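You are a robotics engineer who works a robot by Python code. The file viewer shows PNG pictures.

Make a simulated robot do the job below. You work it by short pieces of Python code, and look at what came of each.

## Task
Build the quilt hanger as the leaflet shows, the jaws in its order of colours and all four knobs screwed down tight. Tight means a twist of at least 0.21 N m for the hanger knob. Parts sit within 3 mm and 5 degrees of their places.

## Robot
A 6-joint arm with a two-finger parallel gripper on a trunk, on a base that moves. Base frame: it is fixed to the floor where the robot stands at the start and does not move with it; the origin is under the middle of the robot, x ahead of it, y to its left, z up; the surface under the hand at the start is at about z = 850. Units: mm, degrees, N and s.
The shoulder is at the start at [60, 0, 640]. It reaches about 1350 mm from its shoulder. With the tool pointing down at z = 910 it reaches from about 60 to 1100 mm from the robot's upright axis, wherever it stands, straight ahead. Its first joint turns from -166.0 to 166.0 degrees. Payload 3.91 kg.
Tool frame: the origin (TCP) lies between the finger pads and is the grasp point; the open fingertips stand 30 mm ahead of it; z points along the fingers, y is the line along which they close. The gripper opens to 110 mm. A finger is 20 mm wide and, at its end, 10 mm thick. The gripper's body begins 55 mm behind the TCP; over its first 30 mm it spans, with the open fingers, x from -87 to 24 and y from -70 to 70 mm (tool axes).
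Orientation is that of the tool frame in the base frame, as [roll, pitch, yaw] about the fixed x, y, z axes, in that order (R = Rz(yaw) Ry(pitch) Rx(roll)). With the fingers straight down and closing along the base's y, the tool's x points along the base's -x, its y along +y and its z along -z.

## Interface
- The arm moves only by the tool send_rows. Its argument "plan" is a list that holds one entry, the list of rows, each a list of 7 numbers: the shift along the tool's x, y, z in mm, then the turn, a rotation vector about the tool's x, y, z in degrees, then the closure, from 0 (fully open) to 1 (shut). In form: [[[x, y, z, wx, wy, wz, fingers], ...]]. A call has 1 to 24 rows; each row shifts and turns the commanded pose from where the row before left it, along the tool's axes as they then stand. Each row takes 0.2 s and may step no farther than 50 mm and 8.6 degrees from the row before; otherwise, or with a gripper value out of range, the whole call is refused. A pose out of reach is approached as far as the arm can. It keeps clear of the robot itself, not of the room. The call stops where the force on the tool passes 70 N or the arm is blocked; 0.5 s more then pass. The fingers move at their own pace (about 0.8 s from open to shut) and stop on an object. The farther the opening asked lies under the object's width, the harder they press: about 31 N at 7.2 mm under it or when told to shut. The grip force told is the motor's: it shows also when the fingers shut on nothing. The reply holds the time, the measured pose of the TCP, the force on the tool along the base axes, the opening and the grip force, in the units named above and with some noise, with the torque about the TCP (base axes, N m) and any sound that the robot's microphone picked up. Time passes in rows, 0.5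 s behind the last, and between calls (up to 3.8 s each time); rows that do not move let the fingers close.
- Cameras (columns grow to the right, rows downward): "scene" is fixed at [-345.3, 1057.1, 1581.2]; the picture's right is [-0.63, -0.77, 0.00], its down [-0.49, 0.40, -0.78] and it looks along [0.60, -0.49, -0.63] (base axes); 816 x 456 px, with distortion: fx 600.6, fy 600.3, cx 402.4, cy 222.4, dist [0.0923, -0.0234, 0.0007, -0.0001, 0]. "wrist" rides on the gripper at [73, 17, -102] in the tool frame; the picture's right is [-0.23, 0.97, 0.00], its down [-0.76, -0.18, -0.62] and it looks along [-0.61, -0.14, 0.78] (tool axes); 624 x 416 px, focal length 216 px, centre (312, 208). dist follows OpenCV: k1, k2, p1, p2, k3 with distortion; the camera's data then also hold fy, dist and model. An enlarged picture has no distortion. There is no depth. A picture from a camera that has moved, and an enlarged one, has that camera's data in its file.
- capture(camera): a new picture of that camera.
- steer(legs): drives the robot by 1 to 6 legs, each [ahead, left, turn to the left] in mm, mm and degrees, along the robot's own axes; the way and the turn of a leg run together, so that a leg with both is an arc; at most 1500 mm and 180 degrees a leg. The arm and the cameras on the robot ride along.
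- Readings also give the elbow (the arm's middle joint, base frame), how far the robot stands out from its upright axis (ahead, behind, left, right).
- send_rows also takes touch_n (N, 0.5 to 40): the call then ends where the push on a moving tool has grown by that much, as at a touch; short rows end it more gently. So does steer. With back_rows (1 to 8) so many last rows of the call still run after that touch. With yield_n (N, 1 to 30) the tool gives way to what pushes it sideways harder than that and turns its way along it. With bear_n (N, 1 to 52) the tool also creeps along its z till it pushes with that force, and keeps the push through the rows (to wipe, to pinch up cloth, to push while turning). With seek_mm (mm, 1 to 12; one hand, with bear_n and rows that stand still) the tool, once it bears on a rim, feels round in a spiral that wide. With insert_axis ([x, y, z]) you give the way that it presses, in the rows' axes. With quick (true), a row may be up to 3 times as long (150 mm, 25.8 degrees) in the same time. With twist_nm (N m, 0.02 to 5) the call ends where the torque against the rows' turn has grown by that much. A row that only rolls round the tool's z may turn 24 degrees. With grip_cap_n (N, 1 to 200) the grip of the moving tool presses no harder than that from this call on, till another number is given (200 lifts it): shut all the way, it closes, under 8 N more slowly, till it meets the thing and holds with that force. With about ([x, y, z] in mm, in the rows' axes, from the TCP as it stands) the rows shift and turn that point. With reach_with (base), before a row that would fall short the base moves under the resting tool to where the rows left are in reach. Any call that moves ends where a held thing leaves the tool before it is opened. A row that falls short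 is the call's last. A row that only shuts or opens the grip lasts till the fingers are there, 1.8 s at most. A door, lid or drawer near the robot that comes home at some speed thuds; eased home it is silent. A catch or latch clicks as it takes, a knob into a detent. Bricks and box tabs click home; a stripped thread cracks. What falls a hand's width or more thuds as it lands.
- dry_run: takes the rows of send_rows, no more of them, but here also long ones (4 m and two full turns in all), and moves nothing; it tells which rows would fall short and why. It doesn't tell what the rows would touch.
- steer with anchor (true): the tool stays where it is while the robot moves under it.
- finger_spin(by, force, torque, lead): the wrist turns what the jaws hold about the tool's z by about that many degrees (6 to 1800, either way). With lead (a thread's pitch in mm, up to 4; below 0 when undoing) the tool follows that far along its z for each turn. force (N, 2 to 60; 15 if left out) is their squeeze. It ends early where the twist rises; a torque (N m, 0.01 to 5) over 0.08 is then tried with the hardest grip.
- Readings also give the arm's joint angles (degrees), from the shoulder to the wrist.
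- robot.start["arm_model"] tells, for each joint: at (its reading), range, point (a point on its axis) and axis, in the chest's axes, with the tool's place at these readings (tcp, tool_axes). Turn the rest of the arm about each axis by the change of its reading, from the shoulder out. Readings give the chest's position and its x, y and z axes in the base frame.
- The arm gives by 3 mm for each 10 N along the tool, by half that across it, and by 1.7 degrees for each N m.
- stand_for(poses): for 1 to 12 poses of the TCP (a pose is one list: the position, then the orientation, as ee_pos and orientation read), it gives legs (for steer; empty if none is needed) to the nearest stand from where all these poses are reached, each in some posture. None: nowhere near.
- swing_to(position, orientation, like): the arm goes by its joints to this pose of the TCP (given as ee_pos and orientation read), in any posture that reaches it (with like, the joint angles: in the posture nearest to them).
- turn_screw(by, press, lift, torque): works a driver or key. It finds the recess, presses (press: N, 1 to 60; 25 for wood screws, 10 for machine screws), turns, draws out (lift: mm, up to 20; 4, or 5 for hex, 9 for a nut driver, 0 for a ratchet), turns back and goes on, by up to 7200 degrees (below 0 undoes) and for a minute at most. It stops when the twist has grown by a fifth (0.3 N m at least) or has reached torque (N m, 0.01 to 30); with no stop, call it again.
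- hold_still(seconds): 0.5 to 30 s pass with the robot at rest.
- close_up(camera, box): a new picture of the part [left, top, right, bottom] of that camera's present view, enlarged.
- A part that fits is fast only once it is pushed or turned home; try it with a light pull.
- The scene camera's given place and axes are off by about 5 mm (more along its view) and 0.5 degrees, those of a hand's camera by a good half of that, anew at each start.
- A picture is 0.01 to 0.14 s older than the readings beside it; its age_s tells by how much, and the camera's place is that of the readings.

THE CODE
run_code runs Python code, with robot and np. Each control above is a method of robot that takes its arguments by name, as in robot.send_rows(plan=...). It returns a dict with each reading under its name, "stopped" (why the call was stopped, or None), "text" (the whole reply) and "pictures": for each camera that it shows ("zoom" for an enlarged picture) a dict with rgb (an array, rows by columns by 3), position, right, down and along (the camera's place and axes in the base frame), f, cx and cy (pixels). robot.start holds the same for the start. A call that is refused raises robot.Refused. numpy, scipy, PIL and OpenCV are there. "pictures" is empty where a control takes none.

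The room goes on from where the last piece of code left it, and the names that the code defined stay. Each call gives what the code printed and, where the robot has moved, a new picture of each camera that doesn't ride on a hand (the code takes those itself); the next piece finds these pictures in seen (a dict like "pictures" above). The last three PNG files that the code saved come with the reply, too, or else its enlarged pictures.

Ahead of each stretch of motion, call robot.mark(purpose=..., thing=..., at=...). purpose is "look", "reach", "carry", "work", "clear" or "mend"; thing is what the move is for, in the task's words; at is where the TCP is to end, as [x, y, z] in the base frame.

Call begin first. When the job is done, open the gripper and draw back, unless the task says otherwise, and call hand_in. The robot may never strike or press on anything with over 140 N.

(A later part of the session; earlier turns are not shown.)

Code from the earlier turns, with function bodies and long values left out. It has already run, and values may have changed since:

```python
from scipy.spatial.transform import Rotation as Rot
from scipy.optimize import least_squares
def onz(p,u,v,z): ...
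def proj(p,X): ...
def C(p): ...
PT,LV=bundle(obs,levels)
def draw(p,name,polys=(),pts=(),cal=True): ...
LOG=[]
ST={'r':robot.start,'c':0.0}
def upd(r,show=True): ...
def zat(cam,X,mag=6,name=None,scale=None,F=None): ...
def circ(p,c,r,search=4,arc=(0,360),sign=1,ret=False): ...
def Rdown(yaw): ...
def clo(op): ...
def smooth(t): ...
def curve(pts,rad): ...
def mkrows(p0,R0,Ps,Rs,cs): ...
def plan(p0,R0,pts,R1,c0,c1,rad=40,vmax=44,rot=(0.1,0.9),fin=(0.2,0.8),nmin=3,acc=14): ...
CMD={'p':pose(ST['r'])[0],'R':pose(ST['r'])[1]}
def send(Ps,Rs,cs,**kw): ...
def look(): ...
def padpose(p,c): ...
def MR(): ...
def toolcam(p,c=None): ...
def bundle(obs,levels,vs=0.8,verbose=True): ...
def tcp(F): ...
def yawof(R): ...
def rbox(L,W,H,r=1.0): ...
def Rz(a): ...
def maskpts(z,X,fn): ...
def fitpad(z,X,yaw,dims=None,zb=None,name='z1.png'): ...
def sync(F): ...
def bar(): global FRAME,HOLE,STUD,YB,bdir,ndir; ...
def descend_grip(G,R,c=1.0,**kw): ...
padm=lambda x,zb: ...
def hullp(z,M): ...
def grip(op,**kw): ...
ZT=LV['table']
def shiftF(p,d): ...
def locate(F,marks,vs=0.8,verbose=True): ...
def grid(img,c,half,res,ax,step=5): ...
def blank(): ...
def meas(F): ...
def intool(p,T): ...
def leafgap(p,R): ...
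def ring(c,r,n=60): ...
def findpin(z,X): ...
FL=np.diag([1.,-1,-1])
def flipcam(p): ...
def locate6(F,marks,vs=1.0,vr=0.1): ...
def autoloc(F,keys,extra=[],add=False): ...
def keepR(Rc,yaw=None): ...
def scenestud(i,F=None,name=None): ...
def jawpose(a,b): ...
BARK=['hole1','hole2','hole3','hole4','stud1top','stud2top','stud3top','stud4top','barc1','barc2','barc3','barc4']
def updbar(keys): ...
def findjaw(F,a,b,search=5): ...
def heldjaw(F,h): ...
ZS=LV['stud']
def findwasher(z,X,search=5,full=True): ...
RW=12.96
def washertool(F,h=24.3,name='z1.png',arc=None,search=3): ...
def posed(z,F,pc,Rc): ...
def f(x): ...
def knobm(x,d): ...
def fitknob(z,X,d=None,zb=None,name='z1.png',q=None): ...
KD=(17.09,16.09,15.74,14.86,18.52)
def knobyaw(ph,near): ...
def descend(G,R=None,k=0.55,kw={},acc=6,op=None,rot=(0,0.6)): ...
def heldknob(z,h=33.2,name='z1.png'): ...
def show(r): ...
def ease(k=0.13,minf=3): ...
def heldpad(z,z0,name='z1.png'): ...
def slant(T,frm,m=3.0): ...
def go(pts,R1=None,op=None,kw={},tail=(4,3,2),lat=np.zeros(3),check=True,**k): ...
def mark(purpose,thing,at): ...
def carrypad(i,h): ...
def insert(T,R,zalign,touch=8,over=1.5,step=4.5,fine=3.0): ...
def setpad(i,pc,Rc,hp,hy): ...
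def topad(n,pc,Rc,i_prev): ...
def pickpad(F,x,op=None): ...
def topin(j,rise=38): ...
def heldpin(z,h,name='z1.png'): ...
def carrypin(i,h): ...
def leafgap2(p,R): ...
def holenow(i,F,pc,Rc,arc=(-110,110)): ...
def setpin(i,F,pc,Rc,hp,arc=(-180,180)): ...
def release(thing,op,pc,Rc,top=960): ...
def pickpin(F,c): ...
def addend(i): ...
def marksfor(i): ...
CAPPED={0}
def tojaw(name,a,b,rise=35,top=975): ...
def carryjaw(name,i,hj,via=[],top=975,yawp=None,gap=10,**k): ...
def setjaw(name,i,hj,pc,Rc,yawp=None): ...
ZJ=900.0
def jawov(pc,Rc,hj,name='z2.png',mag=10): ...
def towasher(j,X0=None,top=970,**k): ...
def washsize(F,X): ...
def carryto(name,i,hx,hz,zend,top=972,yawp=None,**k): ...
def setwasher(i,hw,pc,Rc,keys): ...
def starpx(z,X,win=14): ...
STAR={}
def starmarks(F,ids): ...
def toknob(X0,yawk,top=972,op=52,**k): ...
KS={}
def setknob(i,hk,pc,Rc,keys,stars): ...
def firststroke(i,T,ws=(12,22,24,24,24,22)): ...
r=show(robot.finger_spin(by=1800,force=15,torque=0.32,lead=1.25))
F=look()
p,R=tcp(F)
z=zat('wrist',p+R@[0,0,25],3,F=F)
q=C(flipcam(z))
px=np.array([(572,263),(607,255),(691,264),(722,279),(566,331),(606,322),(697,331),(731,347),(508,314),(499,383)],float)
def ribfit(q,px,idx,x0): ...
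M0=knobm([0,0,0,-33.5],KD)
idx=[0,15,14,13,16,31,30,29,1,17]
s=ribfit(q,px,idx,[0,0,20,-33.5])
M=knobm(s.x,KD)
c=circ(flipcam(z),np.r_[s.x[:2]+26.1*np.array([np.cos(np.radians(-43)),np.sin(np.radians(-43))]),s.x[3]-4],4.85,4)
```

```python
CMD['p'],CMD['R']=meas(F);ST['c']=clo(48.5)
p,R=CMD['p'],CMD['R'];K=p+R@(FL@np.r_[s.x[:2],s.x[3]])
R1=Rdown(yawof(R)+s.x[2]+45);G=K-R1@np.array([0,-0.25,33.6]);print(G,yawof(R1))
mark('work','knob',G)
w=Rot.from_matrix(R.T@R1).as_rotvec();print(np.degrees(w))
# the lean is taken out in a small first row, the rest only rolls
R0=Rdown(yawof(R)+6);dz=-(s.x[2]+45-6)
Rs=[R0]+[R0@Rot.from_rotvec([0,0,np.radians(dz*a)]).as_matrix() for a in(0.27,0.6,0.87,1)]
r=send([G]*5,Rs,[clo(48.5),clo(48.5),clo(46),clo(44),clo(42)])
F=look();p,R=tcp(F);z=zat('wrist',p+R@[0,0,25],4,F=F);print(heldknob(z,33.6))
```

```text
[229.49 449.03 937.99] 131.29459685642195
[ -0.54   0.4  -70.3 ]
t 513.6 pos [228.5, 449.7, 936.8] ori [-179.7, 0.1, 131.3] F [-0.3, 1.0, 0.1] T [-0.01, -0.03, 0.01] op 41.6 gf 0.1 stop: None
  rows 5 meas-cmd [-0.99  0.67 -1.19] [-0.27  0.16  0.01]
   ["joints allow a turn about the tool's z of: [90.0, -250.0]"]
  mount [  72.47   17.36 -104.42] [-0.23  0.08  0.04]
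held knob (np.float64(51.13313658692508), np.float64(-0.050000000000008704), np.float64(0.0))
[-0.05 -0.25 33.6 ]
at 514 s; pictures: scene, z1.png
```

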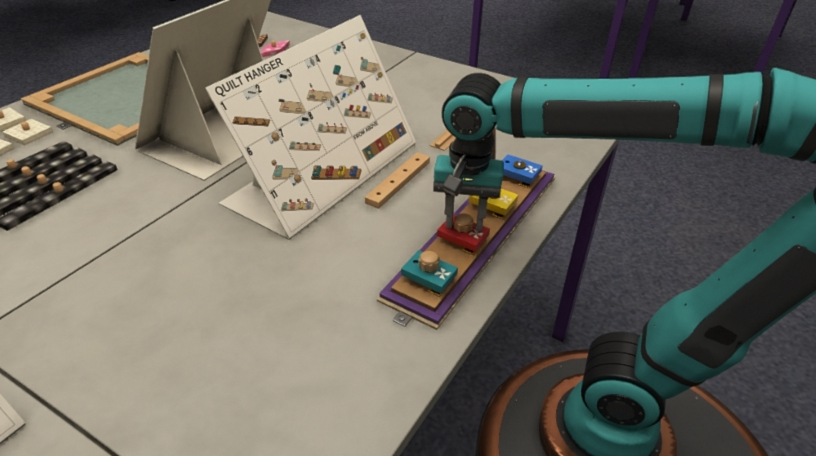

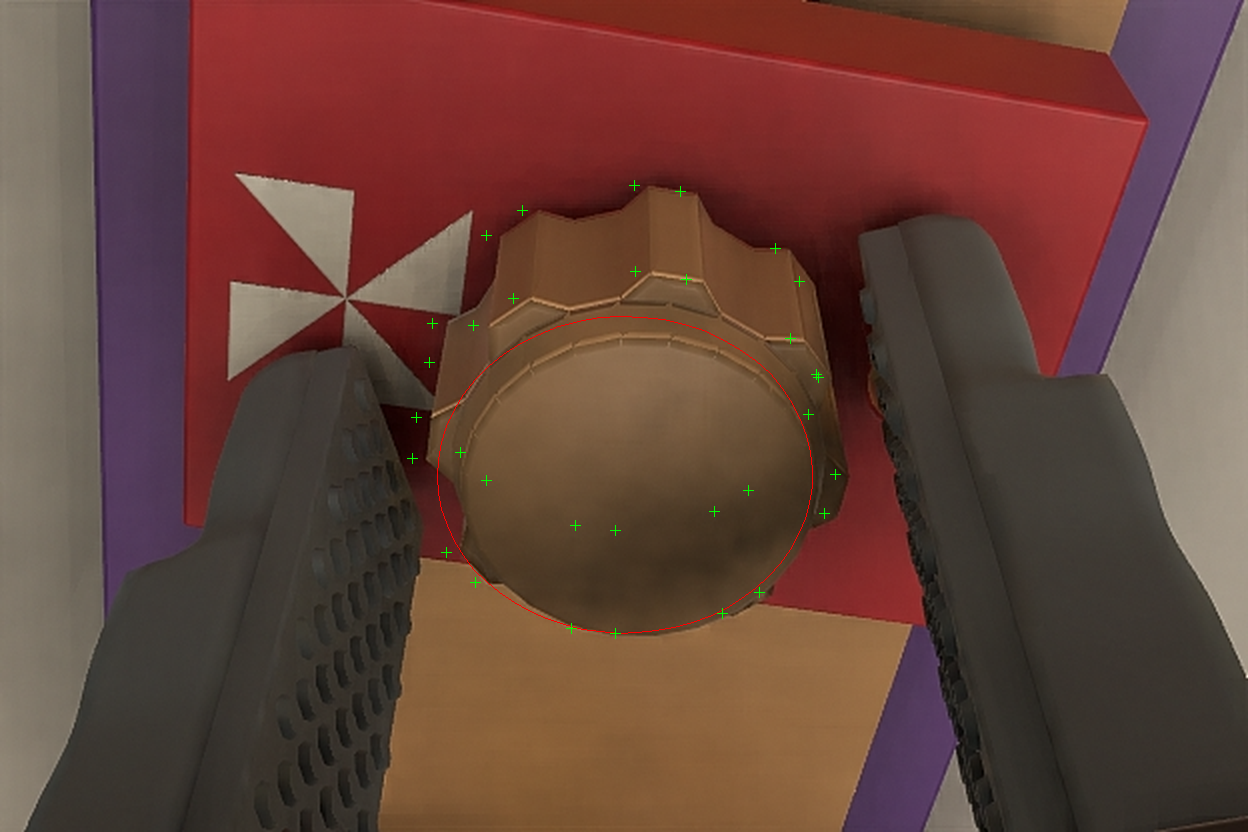

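```python
r=send([CMD['p']+CMD['R']@[0,0.6,0]],[CMD['R']],[clo(22)])
T0=r['ft_torque'];y0=r['orientation'][2]
Fa=look();za=zat('wrist',p+R@[0,0,25],4,F=Fa)
rows=[[0,0,0,0,0,w,float(ST['c'])] for w in [0.6]*8+[1.2]*16]
r=show(robot.send_rows(plan=[rows],twist_nm=0.28));print(T0,r['ft_torque'],y0-r['orientation'][2])
F=look();p,R=tcp(F);z=zat('wrist',p+R@[0,0,25],4,F=F);print(heldknob(z,33.6))
```

```text
t 514.2 pos [228.8, 450.0, 937.0] ori [-179.8, 0.0, 131.2] F [2.5, -0.1, -1.1] T [-0.11, 0.03, -0.02] op 31.5 gf 30.1 stop: None
  rows 1 meas-cmd [-1.14  0.57 -0.99] [-0.13  0.15 -0.09]
   ["joints allow a turn about the tool's z of: [90.0, -250.0]"]
  mount [  72.69   17.42 -104.16] [-0.16 -0.02  0.  ]
t 517.4 pos [227.9, 449.2, 936.4] ori [-179.6, 0.2, 124.5] F [-0.2, -3.4, 0.3] T [-0.03, -0.04, -0.06] op 31.3 gf 28.2 stop: stopped in row 11: the torque grew by the amount asked; the commanded pose is now the measured one
   ['joint angles: [-29.4, -25.6, 0.0, 125.9, -0.3, 80.0, 84.9]', "joints allow a turn about the tool's z of: [80.0, -250.0]", 'stopped in row 11: the torque grew by the amount asked; the commanded pose is now the measured one']
[-0.11, 0.03, -0.02] [-0.03, -0.04, -0.06] 6.699999999999989
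  mount [  72.97   17.76 -103.28] [-0.26 -0.1  -0.05]
held knob (np.float64(48.44518032998325), np.float64(-0.6500000000000066), np.float64(0.2))
[-0.65 -0.25 33.6 ]
at 517 s; pictures: scene, z1.png
```

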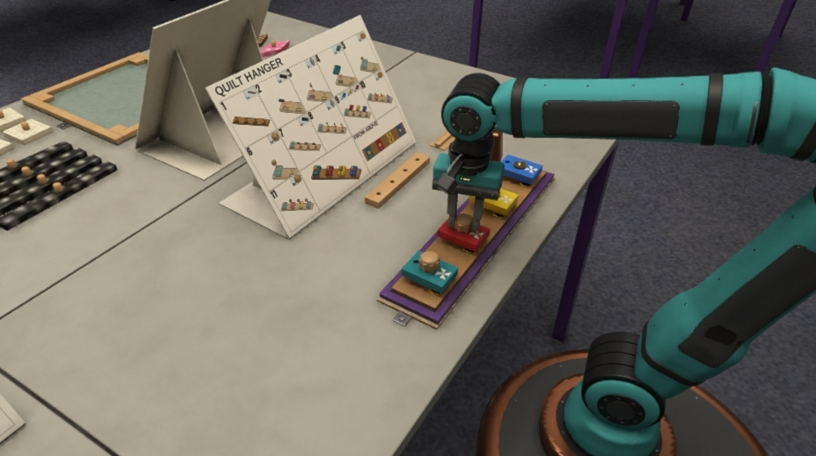

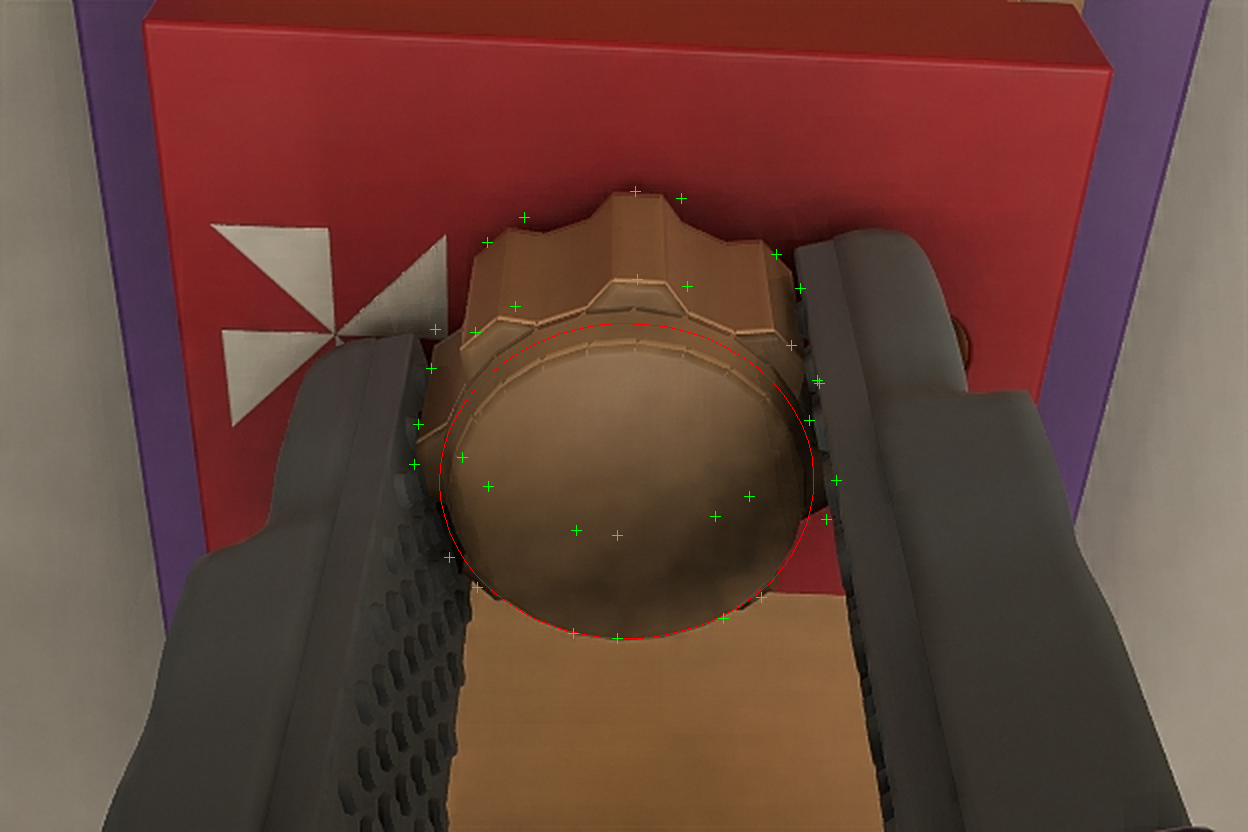

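```python
q=C(flipcam(z))
idx=[15,0,31,16,1,2,17,18,14,30]
pxa=np.array([(696,193),(650,186),(703,281),(652,274),(539,211),(501,236),(531,299),(491,326),(791,251),(806,341)],float)
pxb=np.array([(662,195),(613,193),(665,283),(615,280),(510,229),(476,258),(499,318),(461,346),(762,241),(775,331)],float)
for px_ in(pxa,pxb):
    s_=ribfit(q,px_,idx,[0,0,0,-33.5]);print(s_.x,s_.fun.round(1))
def edgeang(a,b):
    A=onz(q,*a,-37.6);B=onz(q,*b,-37.6);d=B-A;return np.degrees(np.arctan2(d[1],d[0]))
print(edgeang((420,2),(1146,121)),edgeang((146,21),(1112,70)))
print(edgeang((236,174),(346,298)),edgeang((212,224),(336,334)))
```

```text
[ -0.52  -0.84  -0.48 -33.81] [-0.1  0.7  0.1  0.4  0.5  0.   1.3 -0.7 -1.   0.   0.5  0.  -0.4  0.3 -0.3 -0.2 -0.9 -0.6  0.2 -0.1]
[ -1.29   0.32   5.98 -34.81] [-0.9  0.6  2.   0.3  0.3 -0.7 -0.2 -0.2 -1.7  0.   0.  -0.8 -0.7 -0.4  2.1  1.4 -0.1  0.5  0.3 -0.2]
-112.7550142863246 -106.3912558252709
-158.16241071916642 -151.22211082763081
at 517 s; pictures: none, as the robot has not moved
```

```python
pc,Rc=meas(F)
release('knob',50,pc,Rc)
yk=knobyaw(KS['C'][2],YB-5);print(yk)
F,kk=toknob(KS['C'][:2]+[-0.5,0.5],yk,op=50,top=975,rot=(0.18,0.85))
CAPPED.add(1)
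updbar(['stud3top','stud4top'])
for i in range(4): addend(i)
def capheight(i,name=None):
    z=zat('scene',np.r_[STUD[i][:2],ZS+5],14);q=C(z)
    best=[]
    c=np.r_[STUD[i][:2],904+20.3]
    return z
z=capheight(1);draw(z,'z2.png',[(ring(np.r_[STUD[1][:2],903.8+15.74],14.86),'red')])
z=capheight(0);draw(z,'z3.png',[(ring(np.r_[STUD[0][:2],903.8+15.74],14.86),'red')])
```

```text
t 517.9 pos [228.6, 450.8, 937.3] ori [-179.6, 0.1, 124.5] F [0.4, -0.2, 0.6] T [0.0, -0.02, 0.0] op 50.0 gf 0.0 stop: None
  rows 1 meas-cmd [0.08 1.3  0.24] [ 0.07  0.17 -0.08]
   ['mean force: [-0.54, -0.93, -0.3]', "joints allow a turn about the tool's z of: [80.0, -250.0]"]
189.524123517318
  leaflet gap 173 rows 21
t 522.5 pos [503.9, -37.6, 916.6] ori [179.8, 0.0, -170.5] F [-0.9, 0.2, -0.5] T [-0.02, 0.01, -0.01] op 50.0 gf 0.0 stop: None
  rows 21 meas-cmd [1.67 1.   0.02] [ 0.2   0.03 -0.02]
   ["joints allow a turn about the tool's z of: [210.0, -130.0]"]
  mount [  73.67   15.73 -103.05] [-0.12  0.14 -0.06]
[ 0.91 -0.38  0.54]
knob [502.71 -37.99  11.91] rms 0.71
    stud3top [-0.02 -1.11] 3.14 0.157 False
    stud4top [-0.16 -0.93] 2.94 0.087 False
end1 [-1.1 -0.8  0. ] 4.833931756681914 0.03633694752996375
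end2 [-0.69 -0.09  0.  ] 4.787758189381879 0.03926020120084095
end3 [ 0.03 -1.38  0.  ] 4.7570583397162 0.032226126440200176
end4 [ 0.55 -0.99  0.  ] 4.762818867101331 0.03739003428660048
at 523 s; pictures: scene, z1.png, z2.png, z3.png
```

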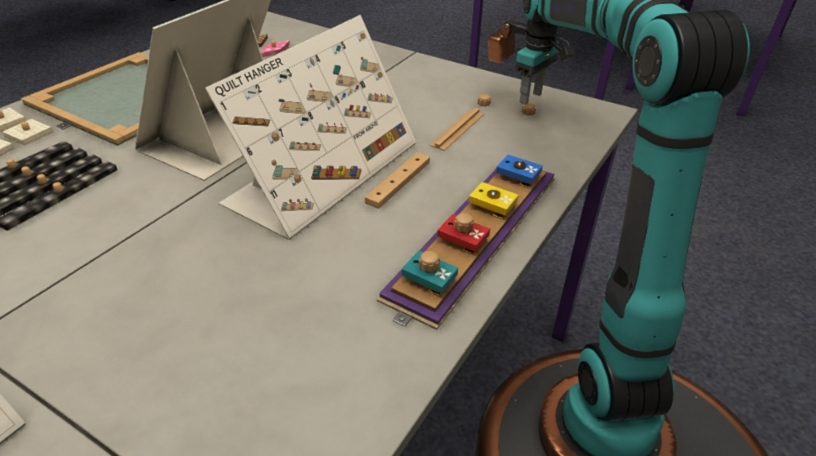

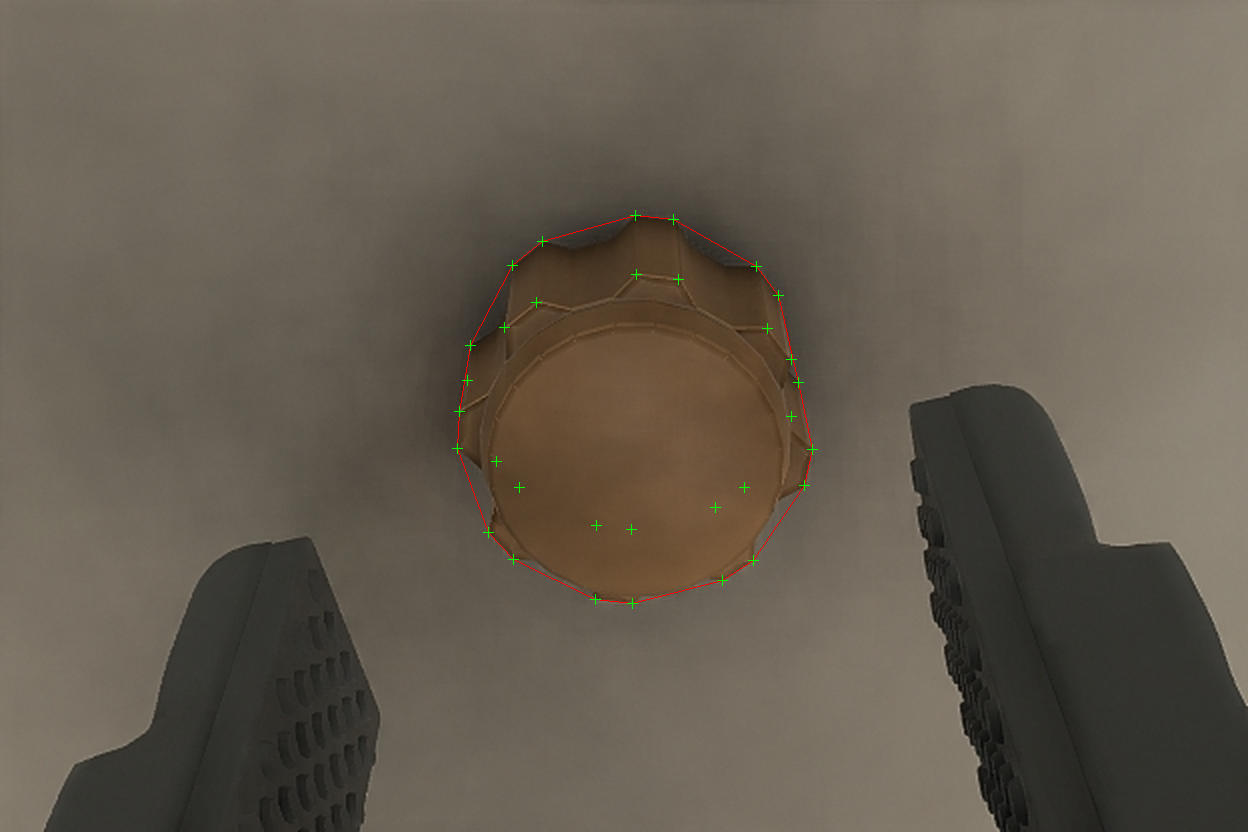

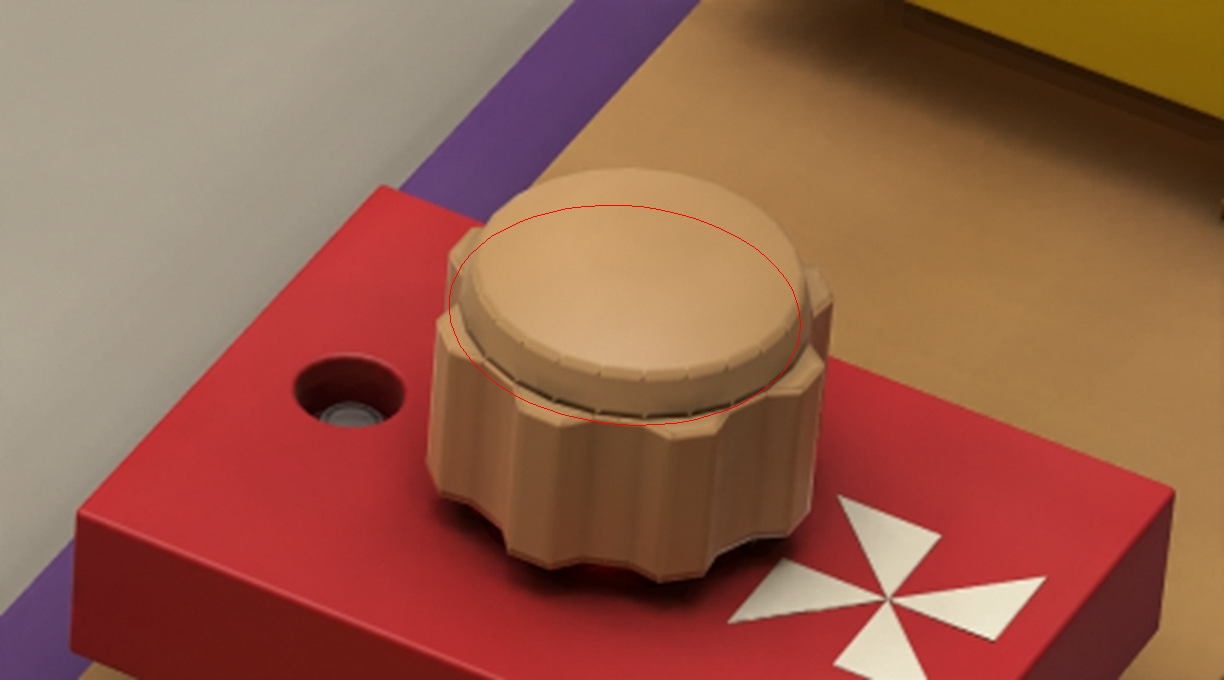

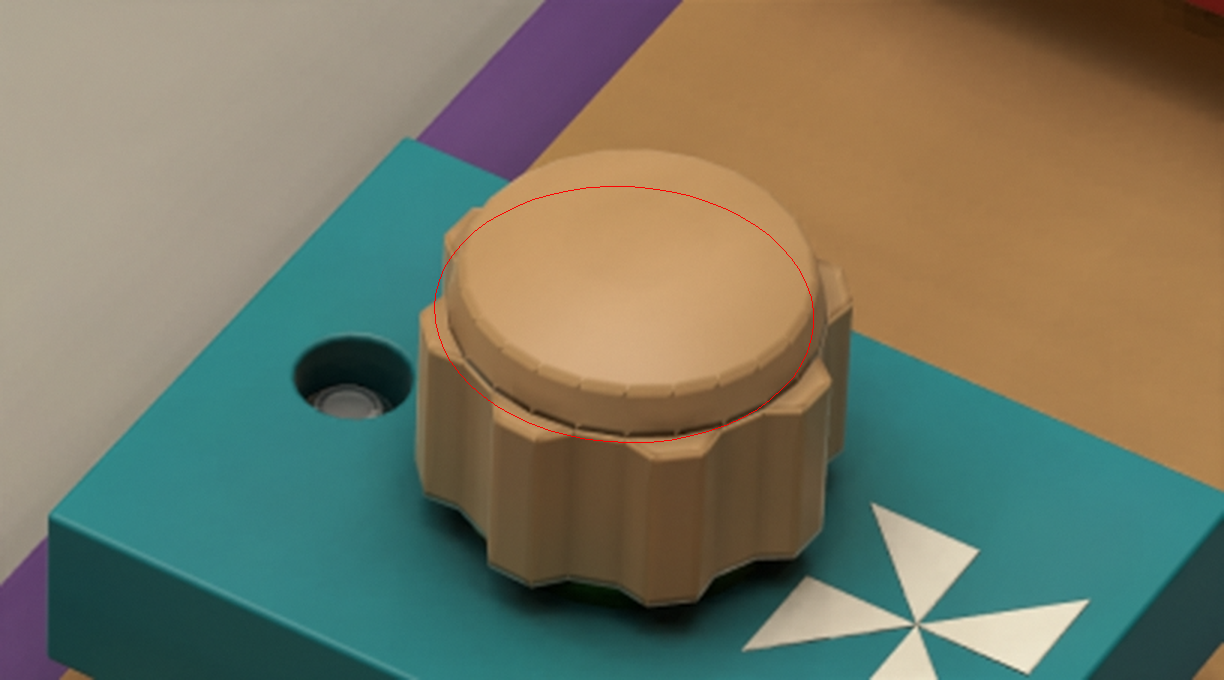

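```python
for k in BARK: PT[k]=PT[k]+[-0.16,-1.01,0]
bar();print(STUD)
def updstars(ids):
    for i in ids:
        Xs=STAR[i];z=zat('scene',Xs,10);uv=starpx(z,Xs,10);n_=onz(C(z),*uv,ZJ);print('star',i,n_-Xs);STAR[i]=n_
updstars(range(4))
sync(F);G=np.r_[kk[:2],ZT+34.8]
mark('reach','knob',G)
r=descend(G,Rdown(knobyaw(kk[2],yk)),kw=dict(touch_n=3))
F=look();print(meas(F)[0]-G)
z=zat('wrist',np.r_[kk[:2],ZT+10],4,F=F);k2=fitknob(z,np.r_[kk[:2],ZT+19],KD,name='z1.png');p,R=tcp(F);print(R.T@(np.r_[k2[:2],ZT]-p))
```

```text
[array([191.38, 562.81, 871.82]), array([228.94, 448.62, 871.82]), array([266.5 , 334.42, 871.82]), array([304.06, 220.23, 871.82])]
star 0 [-0.31 -1.    0.  ]
star 1 [ 0.07 -1.26  0.  ]
star 2 [ 0.06 -1.11  0.  ]
star 3 [-0.33 -0.91  0.  ]
t 524.9 pos [503.9, -38.1, 882.0] ori [179.8, 0.0, -168.0] F [-0.5, -0.2, 0.1] T [0.06, 0.03, -0.04] op 50.0 gf 0.1 stop: None
  rows 5 meas-cmd [ 1.19 -0.11 -1.38] [0.2  0.04 0.09]
   ["joints allow a turn about the tool's z of: [210.0, -130.0]"]
  mount [  74.5    17.32 -103.14] [-0.02 -0.15  0.12]
[ 0.35 -0.32 -0.72]
knob [502.53 -38.28  11.82] rms 4.59
[ 0.1   0.12 34.43]
at 525 s; pictures: scene, z1.png
```

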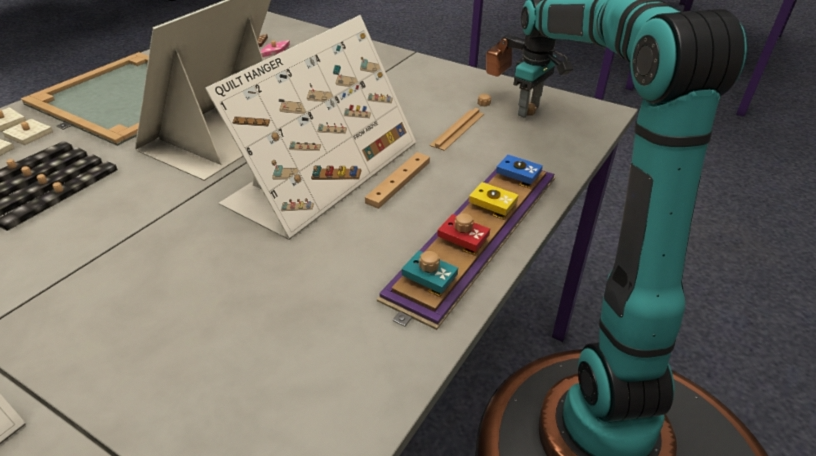

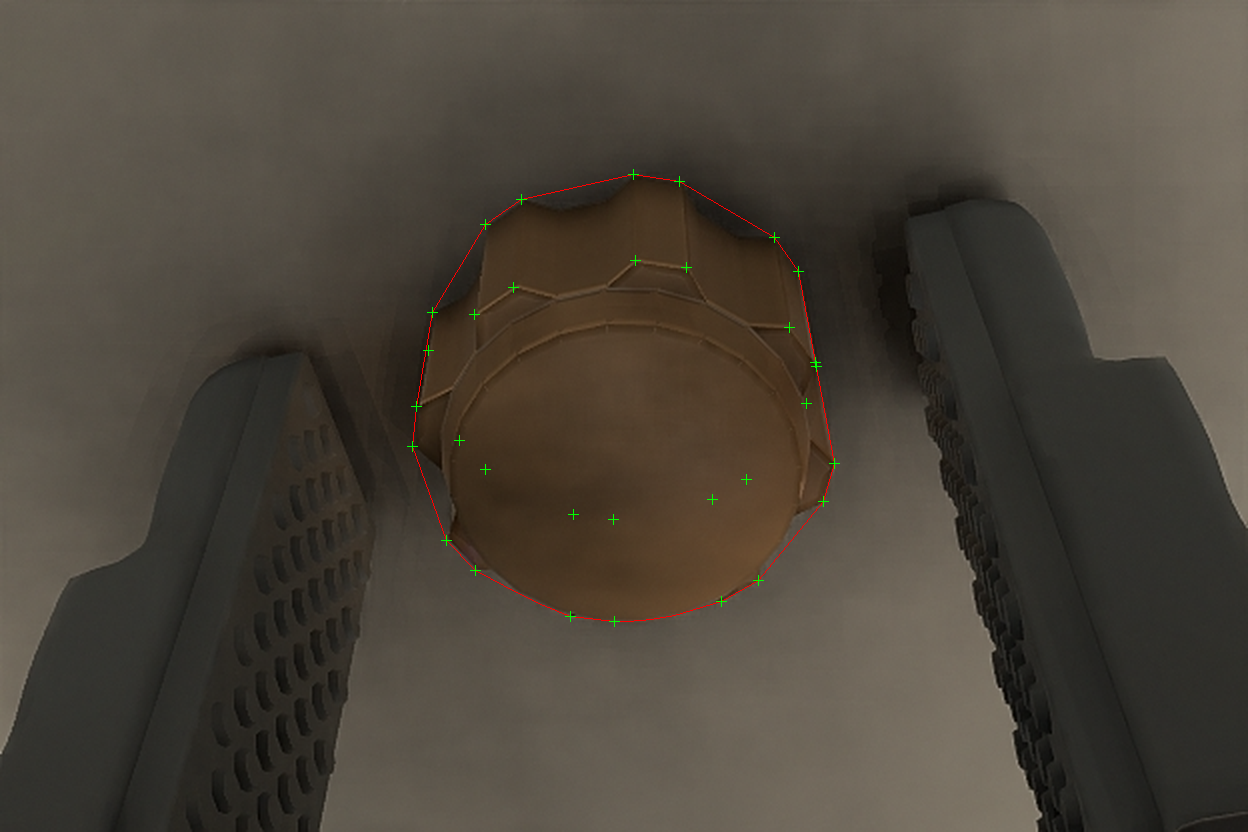

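```python
r=grip(22)
F=look();hh=0.5*(meas(F)[0][2]-ZT+34.2);p,R=tcp(F)
z=zat('wrist',p+R@[0,0,25],4,F=F);hk=heldknob(z,hh);print(hk)
assert 30<r['opening']<33
F,T=carryto('knob',2,hk,ZS+hh+11,ZS+hh-2.6,top=978,rot=(0.15,0.8))
pc,Rc=autoloc(F,['stud4top','end2','end4'],extra=starmarks(F,[1,2,3]))
print(pc,pc-CMD['p'],T,yawof(Rc))
p,R=tcp(F);z=zat('wrist',p+R@[0,0,25],4,F=F);hk2=heldknob(z,hh);print(hk2)
print(min(leafgap2(T,Rdown(y)) for y in range(0,360,10)))
```

```text
t 525.6 pos [503.0, -36.5, 883.2] ori [-179.9, 0.4, -168.0] F [-0.4, -0.2, -0.5] T [0.03, 0.01, -0.01] op 31.3 gf 29.8 stop: None
  rows 1 meas-cmd [ 0.29  1.49 -0.18] [-0.01 -0.41  0.09]
   ['mean force: [-0.29, -0.39, 0.23]', "joints allow a turn about the tool's z of: [210.0, -130.0]"]
  mount [  73.39   16.7  -104.04] [-0.13  0.09  0.05]
held knob (np.float64(66.85002522684418), np.float64(-0.15000000000000835), np.float64(0.2))
[-0.15 -0.25 34.92]
  leaflet gap 162 rows 18
t 530.3 pos [269.4, 333.7, 955.4] ori [-179.9, 0.2, -161.8] F [-0.5, -0.2, -0.4] T [0.03, -0.01, -0.01] op 31.3 gf 29.2 stop: None
  rows 18 meas-cmd [ 0.29  1.21 -1.25] [-0.03 -0.22 -0.01]
   ["joints allow a turn about the tool's z of: [180.0, -160.0]"]
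  mount [  74.16   18.11 -103.19] [-0.07 -0.15  0.03]
    star 1 [38.88  3.18]
    star 2 [23.82  7.  ]
    star 3 [15.84  9.91]
    stud4top [1.   0.85] 3.0 0.005 True
    end2 [0.13 2.06] 5.35 0.113 False
    end4 [1.28 0.74] 4.9 0.042 True
  locate [ 0.19 -1.64 -1.14 -0.01  0.07 -0.05] res [-0.   0.2 -0.2  0.3 -1.5 -0.3 -0.1  0.3  2.6 -0.7]
[268.27 332.59 955.23] [-0.84  0.11 -1.42] [266.28 334.61 943.05] 198.15719402417878
held knob (np.float64(77.25134186825089), np.float64(-0.20000000000000817), np.float64(0.2))
[-0.2  -0.25 34.92]
191.052944706564
at 530 s; pictures: scene, z1.png
```

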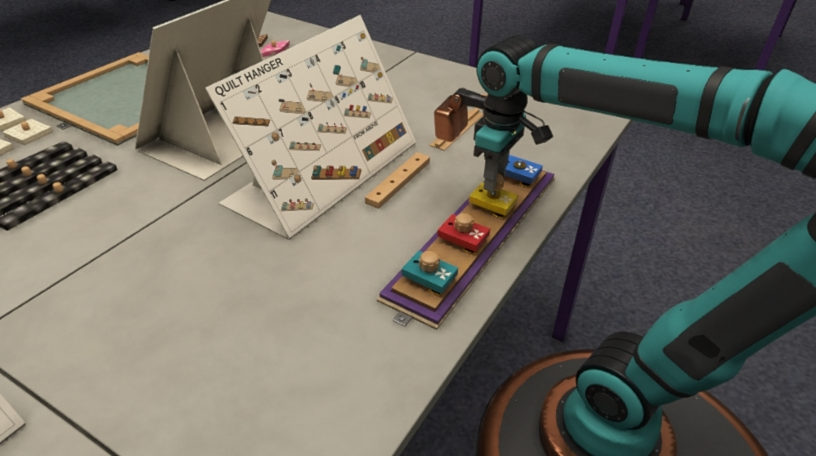

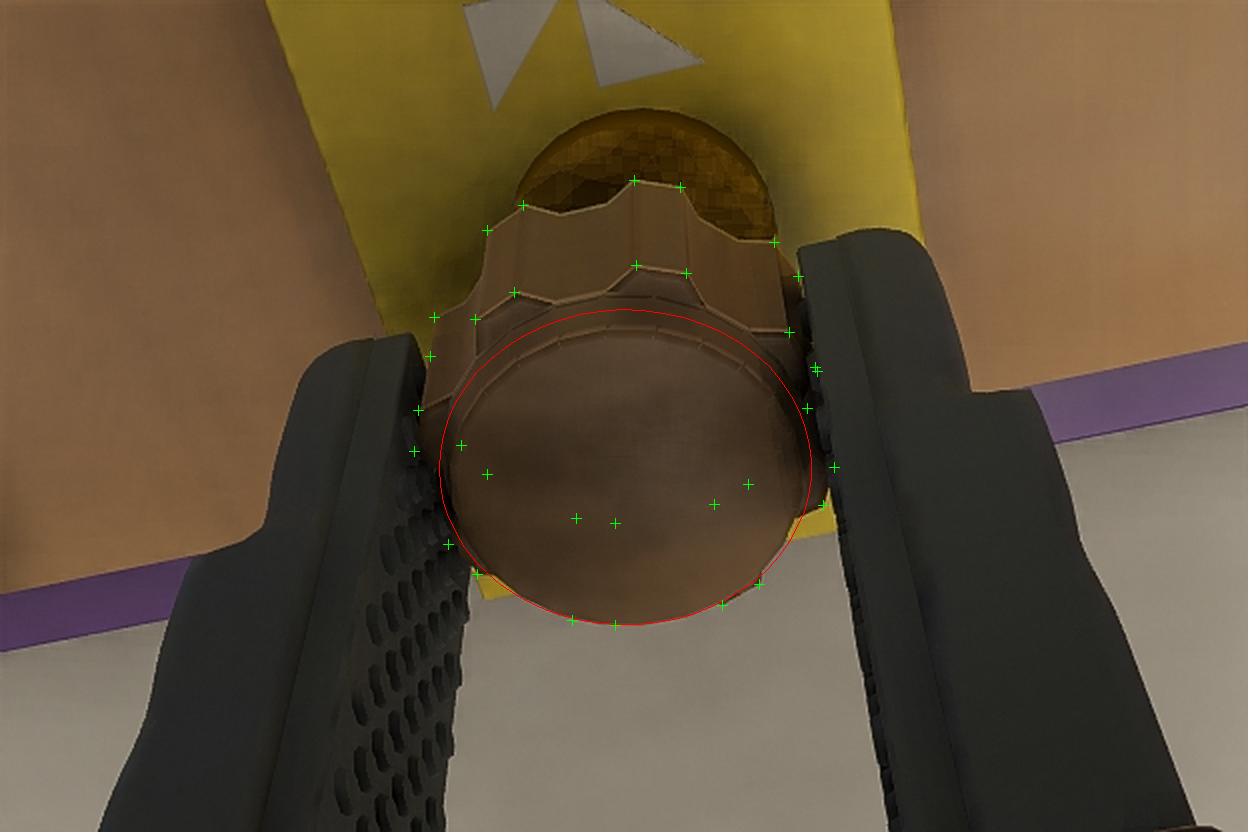

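```python
F,pc,Rc,T=setknob(2,np.array([-0.15,-0.27,34.8]),pc,Rc,['stud4top','end4'],[1,2,3])
```

```text
t 532.2 pos [265.4, 336.1, 944.1] ori [-180.0, 0.3, -161.8] F [1.4, 1.0, 0.0] T [0.07, -0.08, 0.0] op 31.4 gf 29.1 stop: stopped in row 7: the force on the tool changed by as much as was asked; the commanded pose now lies on the row's line, as far along as the tool got
  rows 8 meas-cmd [-0.87  1.47  4.17] [ 0.09 -0.29  0.04]
   ["joints allow a turn about the tool's z of: [180.0, -160.0]", "stopped in row 7: the force on the tool changed by as much as was asked; the commanded pose now lies on the row's line, as far along as the tool got"]
[266.27 334.63 942.93]
  mount [  72.17   15.48 -102.28] [-0.02 -0.    0.04]
    star 1 [ 1.96 11.2 ]
    star 2 [4.66 8.63]
    star 3 [4.68 5.52]
    stud4top [0.63 0.29] 2.98 0.009 True
    end4 [ 0.51 -0.13] 4.86 0.04 True
  locate [-0.47 -0.36 -0.17  0.   -0.    0.03] res [-0.   0.2 -0.2 -0.4  0.3  0.6 -2.5 -1.1  4.2  0.8]
[266.21 334.35 943.9 ] [-0.07 -0.28  0.98] stopped in row 7: the force on the tool changed by as much as was asked; the commanded pose now lies on the row's line, as far along as the tool got knob bottom [ 0.11 -0.31 -1.62]
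held knob (np.float64(87.71717109574432), np.float64(-0.250000000000008), np.float64(0.2))
at 532 s; pictures: scene, z1.png, z2.png
```

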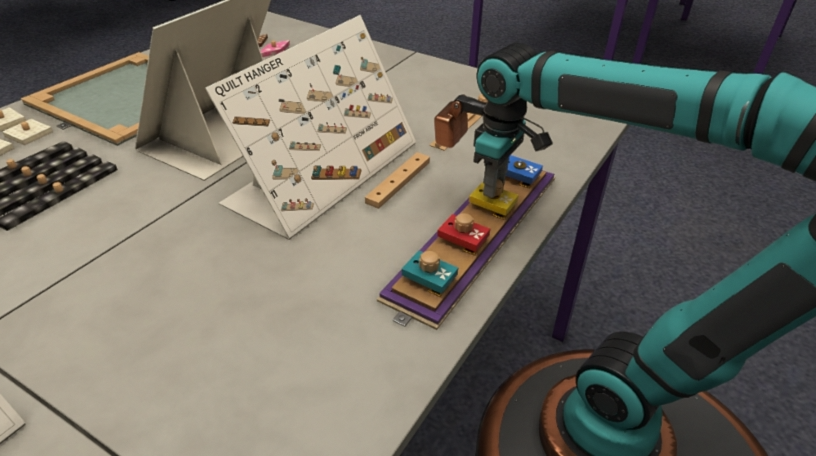

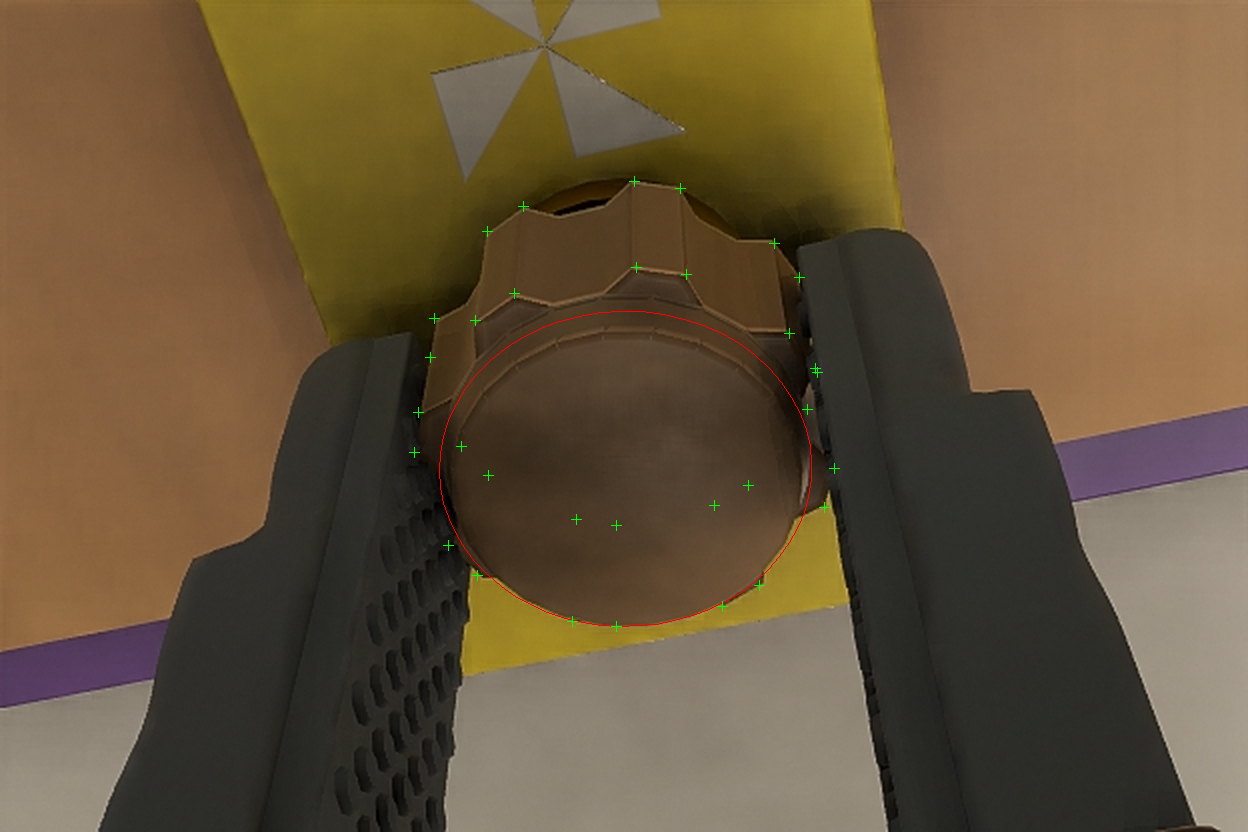

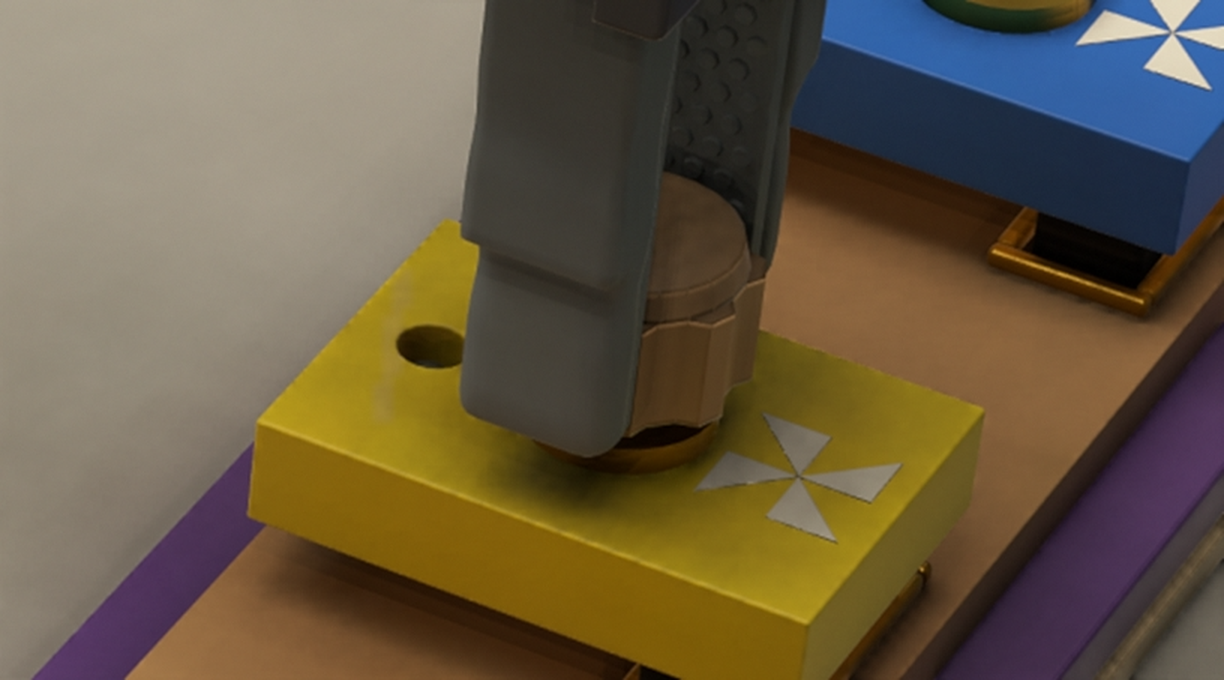

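```python
print(ST['r']['joint angles'])
r=firststroke(2,T,ws=(12,22,24,24,24,24,20,10));TOT=160
F=look();print(meas(F)[0],meas(F)[0][2]-34.8-ZS)
p,R=tcp(F);z=zat('wrist',p+R@[0,0,25],4,F=F);heldknob(z,34.8)
z=zat('scene',np.r_[STUD[2][:2],ZS],14)
M=knobm([STUD[2][0],STUD[2][1],yawof(R)-90,908.2],KD)
draw(z,'z2.png',[(ring(np.r_[STUD[2][:2],904],RW),'blue')],[(m,'lime') for m in M[:32]])
```

```text
[-8.3, -26.0, 0.0, 125.4, -0.1, 80.2, -9.9]
t 535.0 pos [266.1, 335.2, 943.5] ori [-179.8, 0.3, 38.2] F [-2.6, 0.4, 2.1] T [0.02, 0.02, 0.02] op 31.4 gf 29.1 stop: None
   ['joint angles: [-8.2, -25.8, 0.0, 125.3, 0.0, 80.8, 149.9]', "joints allow a turn about the tool's z of: [20.0, -320.0]"]
  mount [  73.19   16.55 -103.54] [-0.21 -0.03 -0.06]
[266.1  335.39 944.29] -1.2374060902253632
held knob (np.float64(114.0049545195078), np.float64(-0.35000000000000764), np.float64(0.2))
at 535 s; pictures: scene, z1.png, z2.png
```

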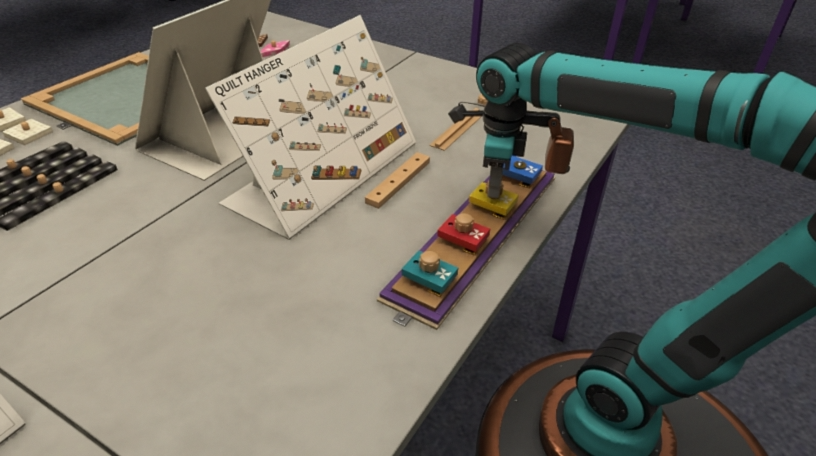

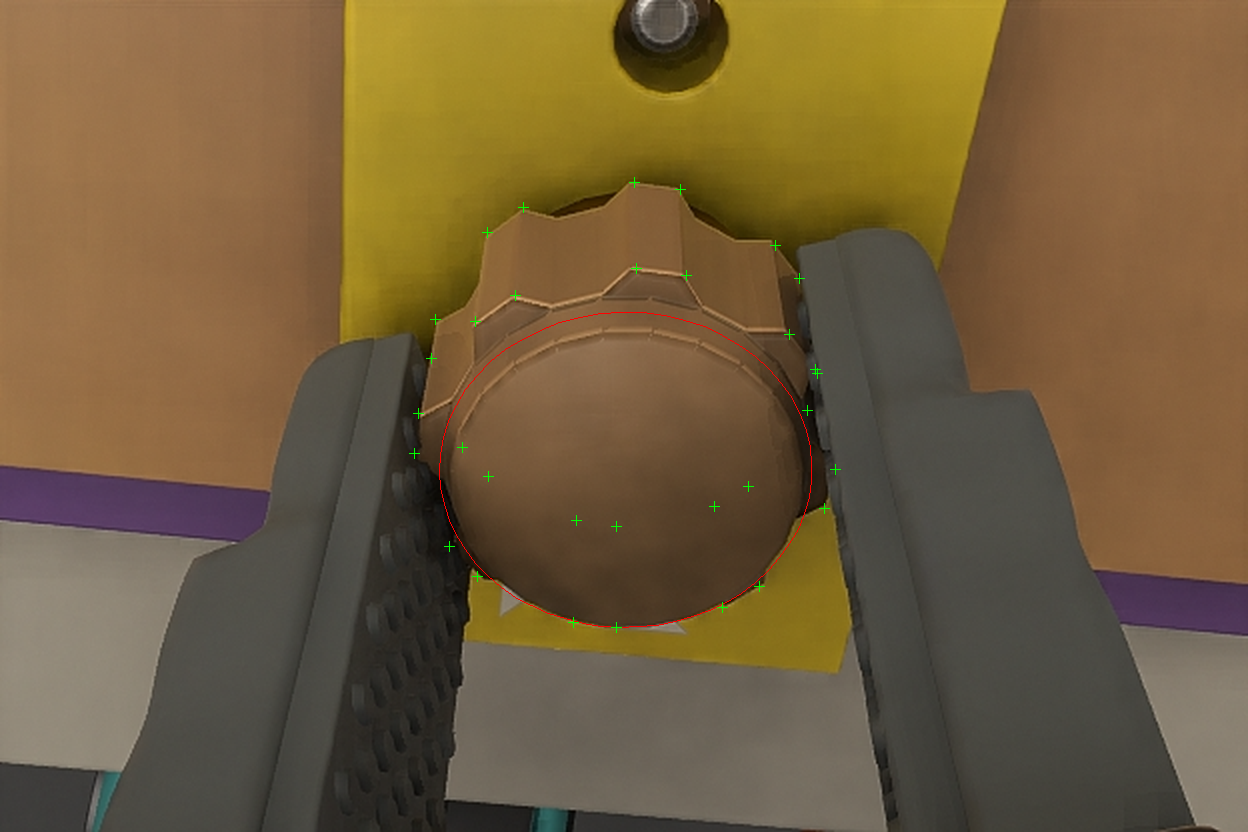

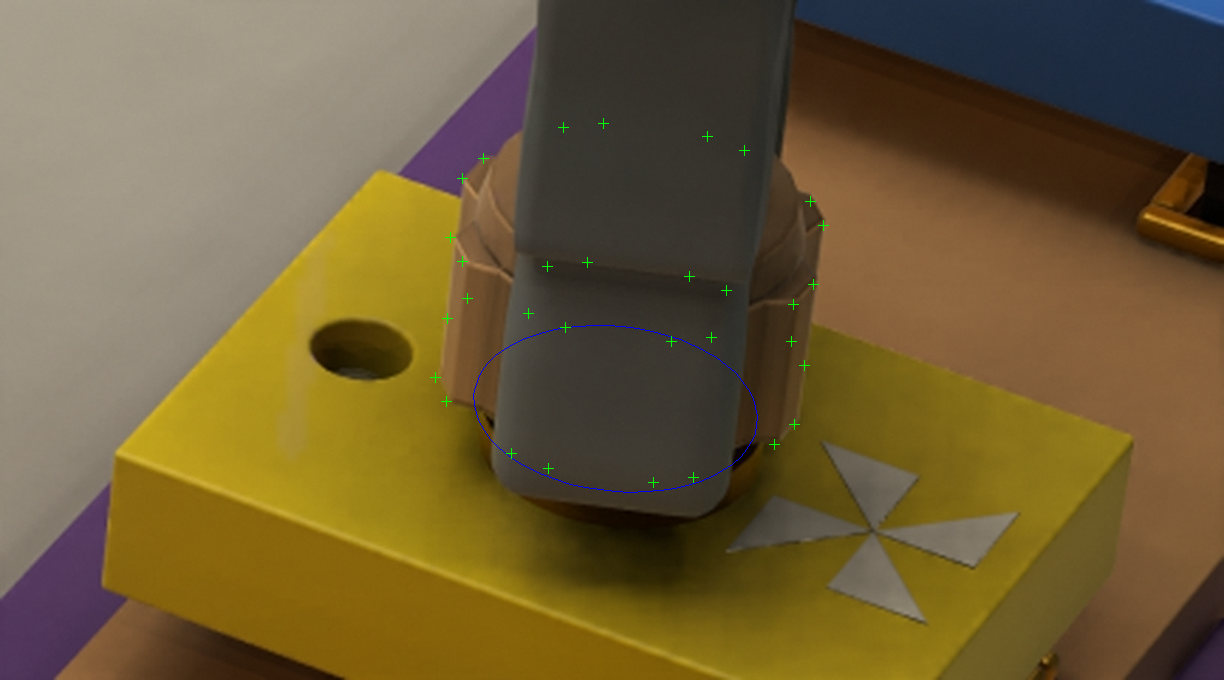

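```python
def ramp(total,vmax=24.0,acc=11.0):
    for N in range(2,30):
        k=np.arange(1,N+1);v=np.minimum(np.minimum(k*acc,(N+1-k)*acc),vmax)
        if v.sum()>=total: return v*total/v.sum()
def rewind(by,up=0.0,opn=42,hold=29.0):
    w=ramp(by);rows=[[0,0,-up,0,0,0,float(clo(opn))]]
    for k,a in enumerate(w): rows.append([0,0,0,0,0,-float(a),float(clo(opn if k<len(w)-1 else 38.5))])
    rows+=[[0,0,0,0,0,0,float(clo(38.5))],[0,0,0,0,0,0,float(clo(hold))]]
    r=upd(robot.send_rows(plan=[rows]));ST['c']=clo(hold);return r
def stroke(by,tw=0.15,vmax=24.0):
    y0=ST['r']['joint angles'][-1]
    rows=[[0,0,0,0,0,float(a),float(ST['c'])] for a in ramp(by,vmax,min(11.0,vmax))]
    r=upd(robot.send_rows(plan=[rows],bear_n=2.5,twist_nm=tw));d=r['joint angles'][-1]-y0
    snd=[l for l in r['text'].split('\n') if 'sound' in l or 'heard' in l];print('   turned',round(d,1),snd);return r,d
mark('work','knob',np.r_[STUD[2][:2],ZJ+4+34.7])
r=rewind(270)
F=look();p,R=tcp(F);z=zat('wrist',p+R@[0,0,25],4,F=F);heldknob(z,34.8)
assert r['stopped'] is None and 30.5<r['opening']<34
r,d=stroke(270);TOT+=d
F=look();p,R=tcp(F);z=zat('wrist',p+R@[0,0,25],4,F=F);heldknob(z,34.8,'z3.png')
z=zat('scene',np.r_[STUD[2][:2],ZS],14)
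M=knobm([STUD[2][0],STUD[2][1],yawof(R)-90,908.3-(TOT-160)*1.25/360],KD)
draw(z,'z2.png',pts=[(m,'lime') for m in M[:32]])
```

```text
t 539.9 pos [265.7, 336.4, 942.1] ori [-180.0, 0.1, -51.8] F [-0.1, -2.9, 0.1] T [-0.03, 0.0, -0.02] op 31.9 gf 11.9 stop: None
  mount [  74.47   18.66 -102.53] [-0.17 -0.07  0.12]
held knob (np.float64(95.55183119206642), np.float64(-1.950000000000002), np.float64(0.4000000000000001))
t 544.0 pos [266.5, 334.9, 941.0] ori [180.0, -0.1, 38.0] F [-2.4, 0.5, 2.1] T [0.02, 0.04, 0.01] op 31.7 gf 11.2 stop: None
   turned 270.2 []
  mount [  73.56   15.71 -102.87] [-0.13 -0.15  0.06]
held knob (np.float64(73.68816906898275), np.float64(-1.5000000000000036), np.float64(0.4000000000000001))
at 544 s; pictures: scene, z1.png, z3.png, z2.png
```

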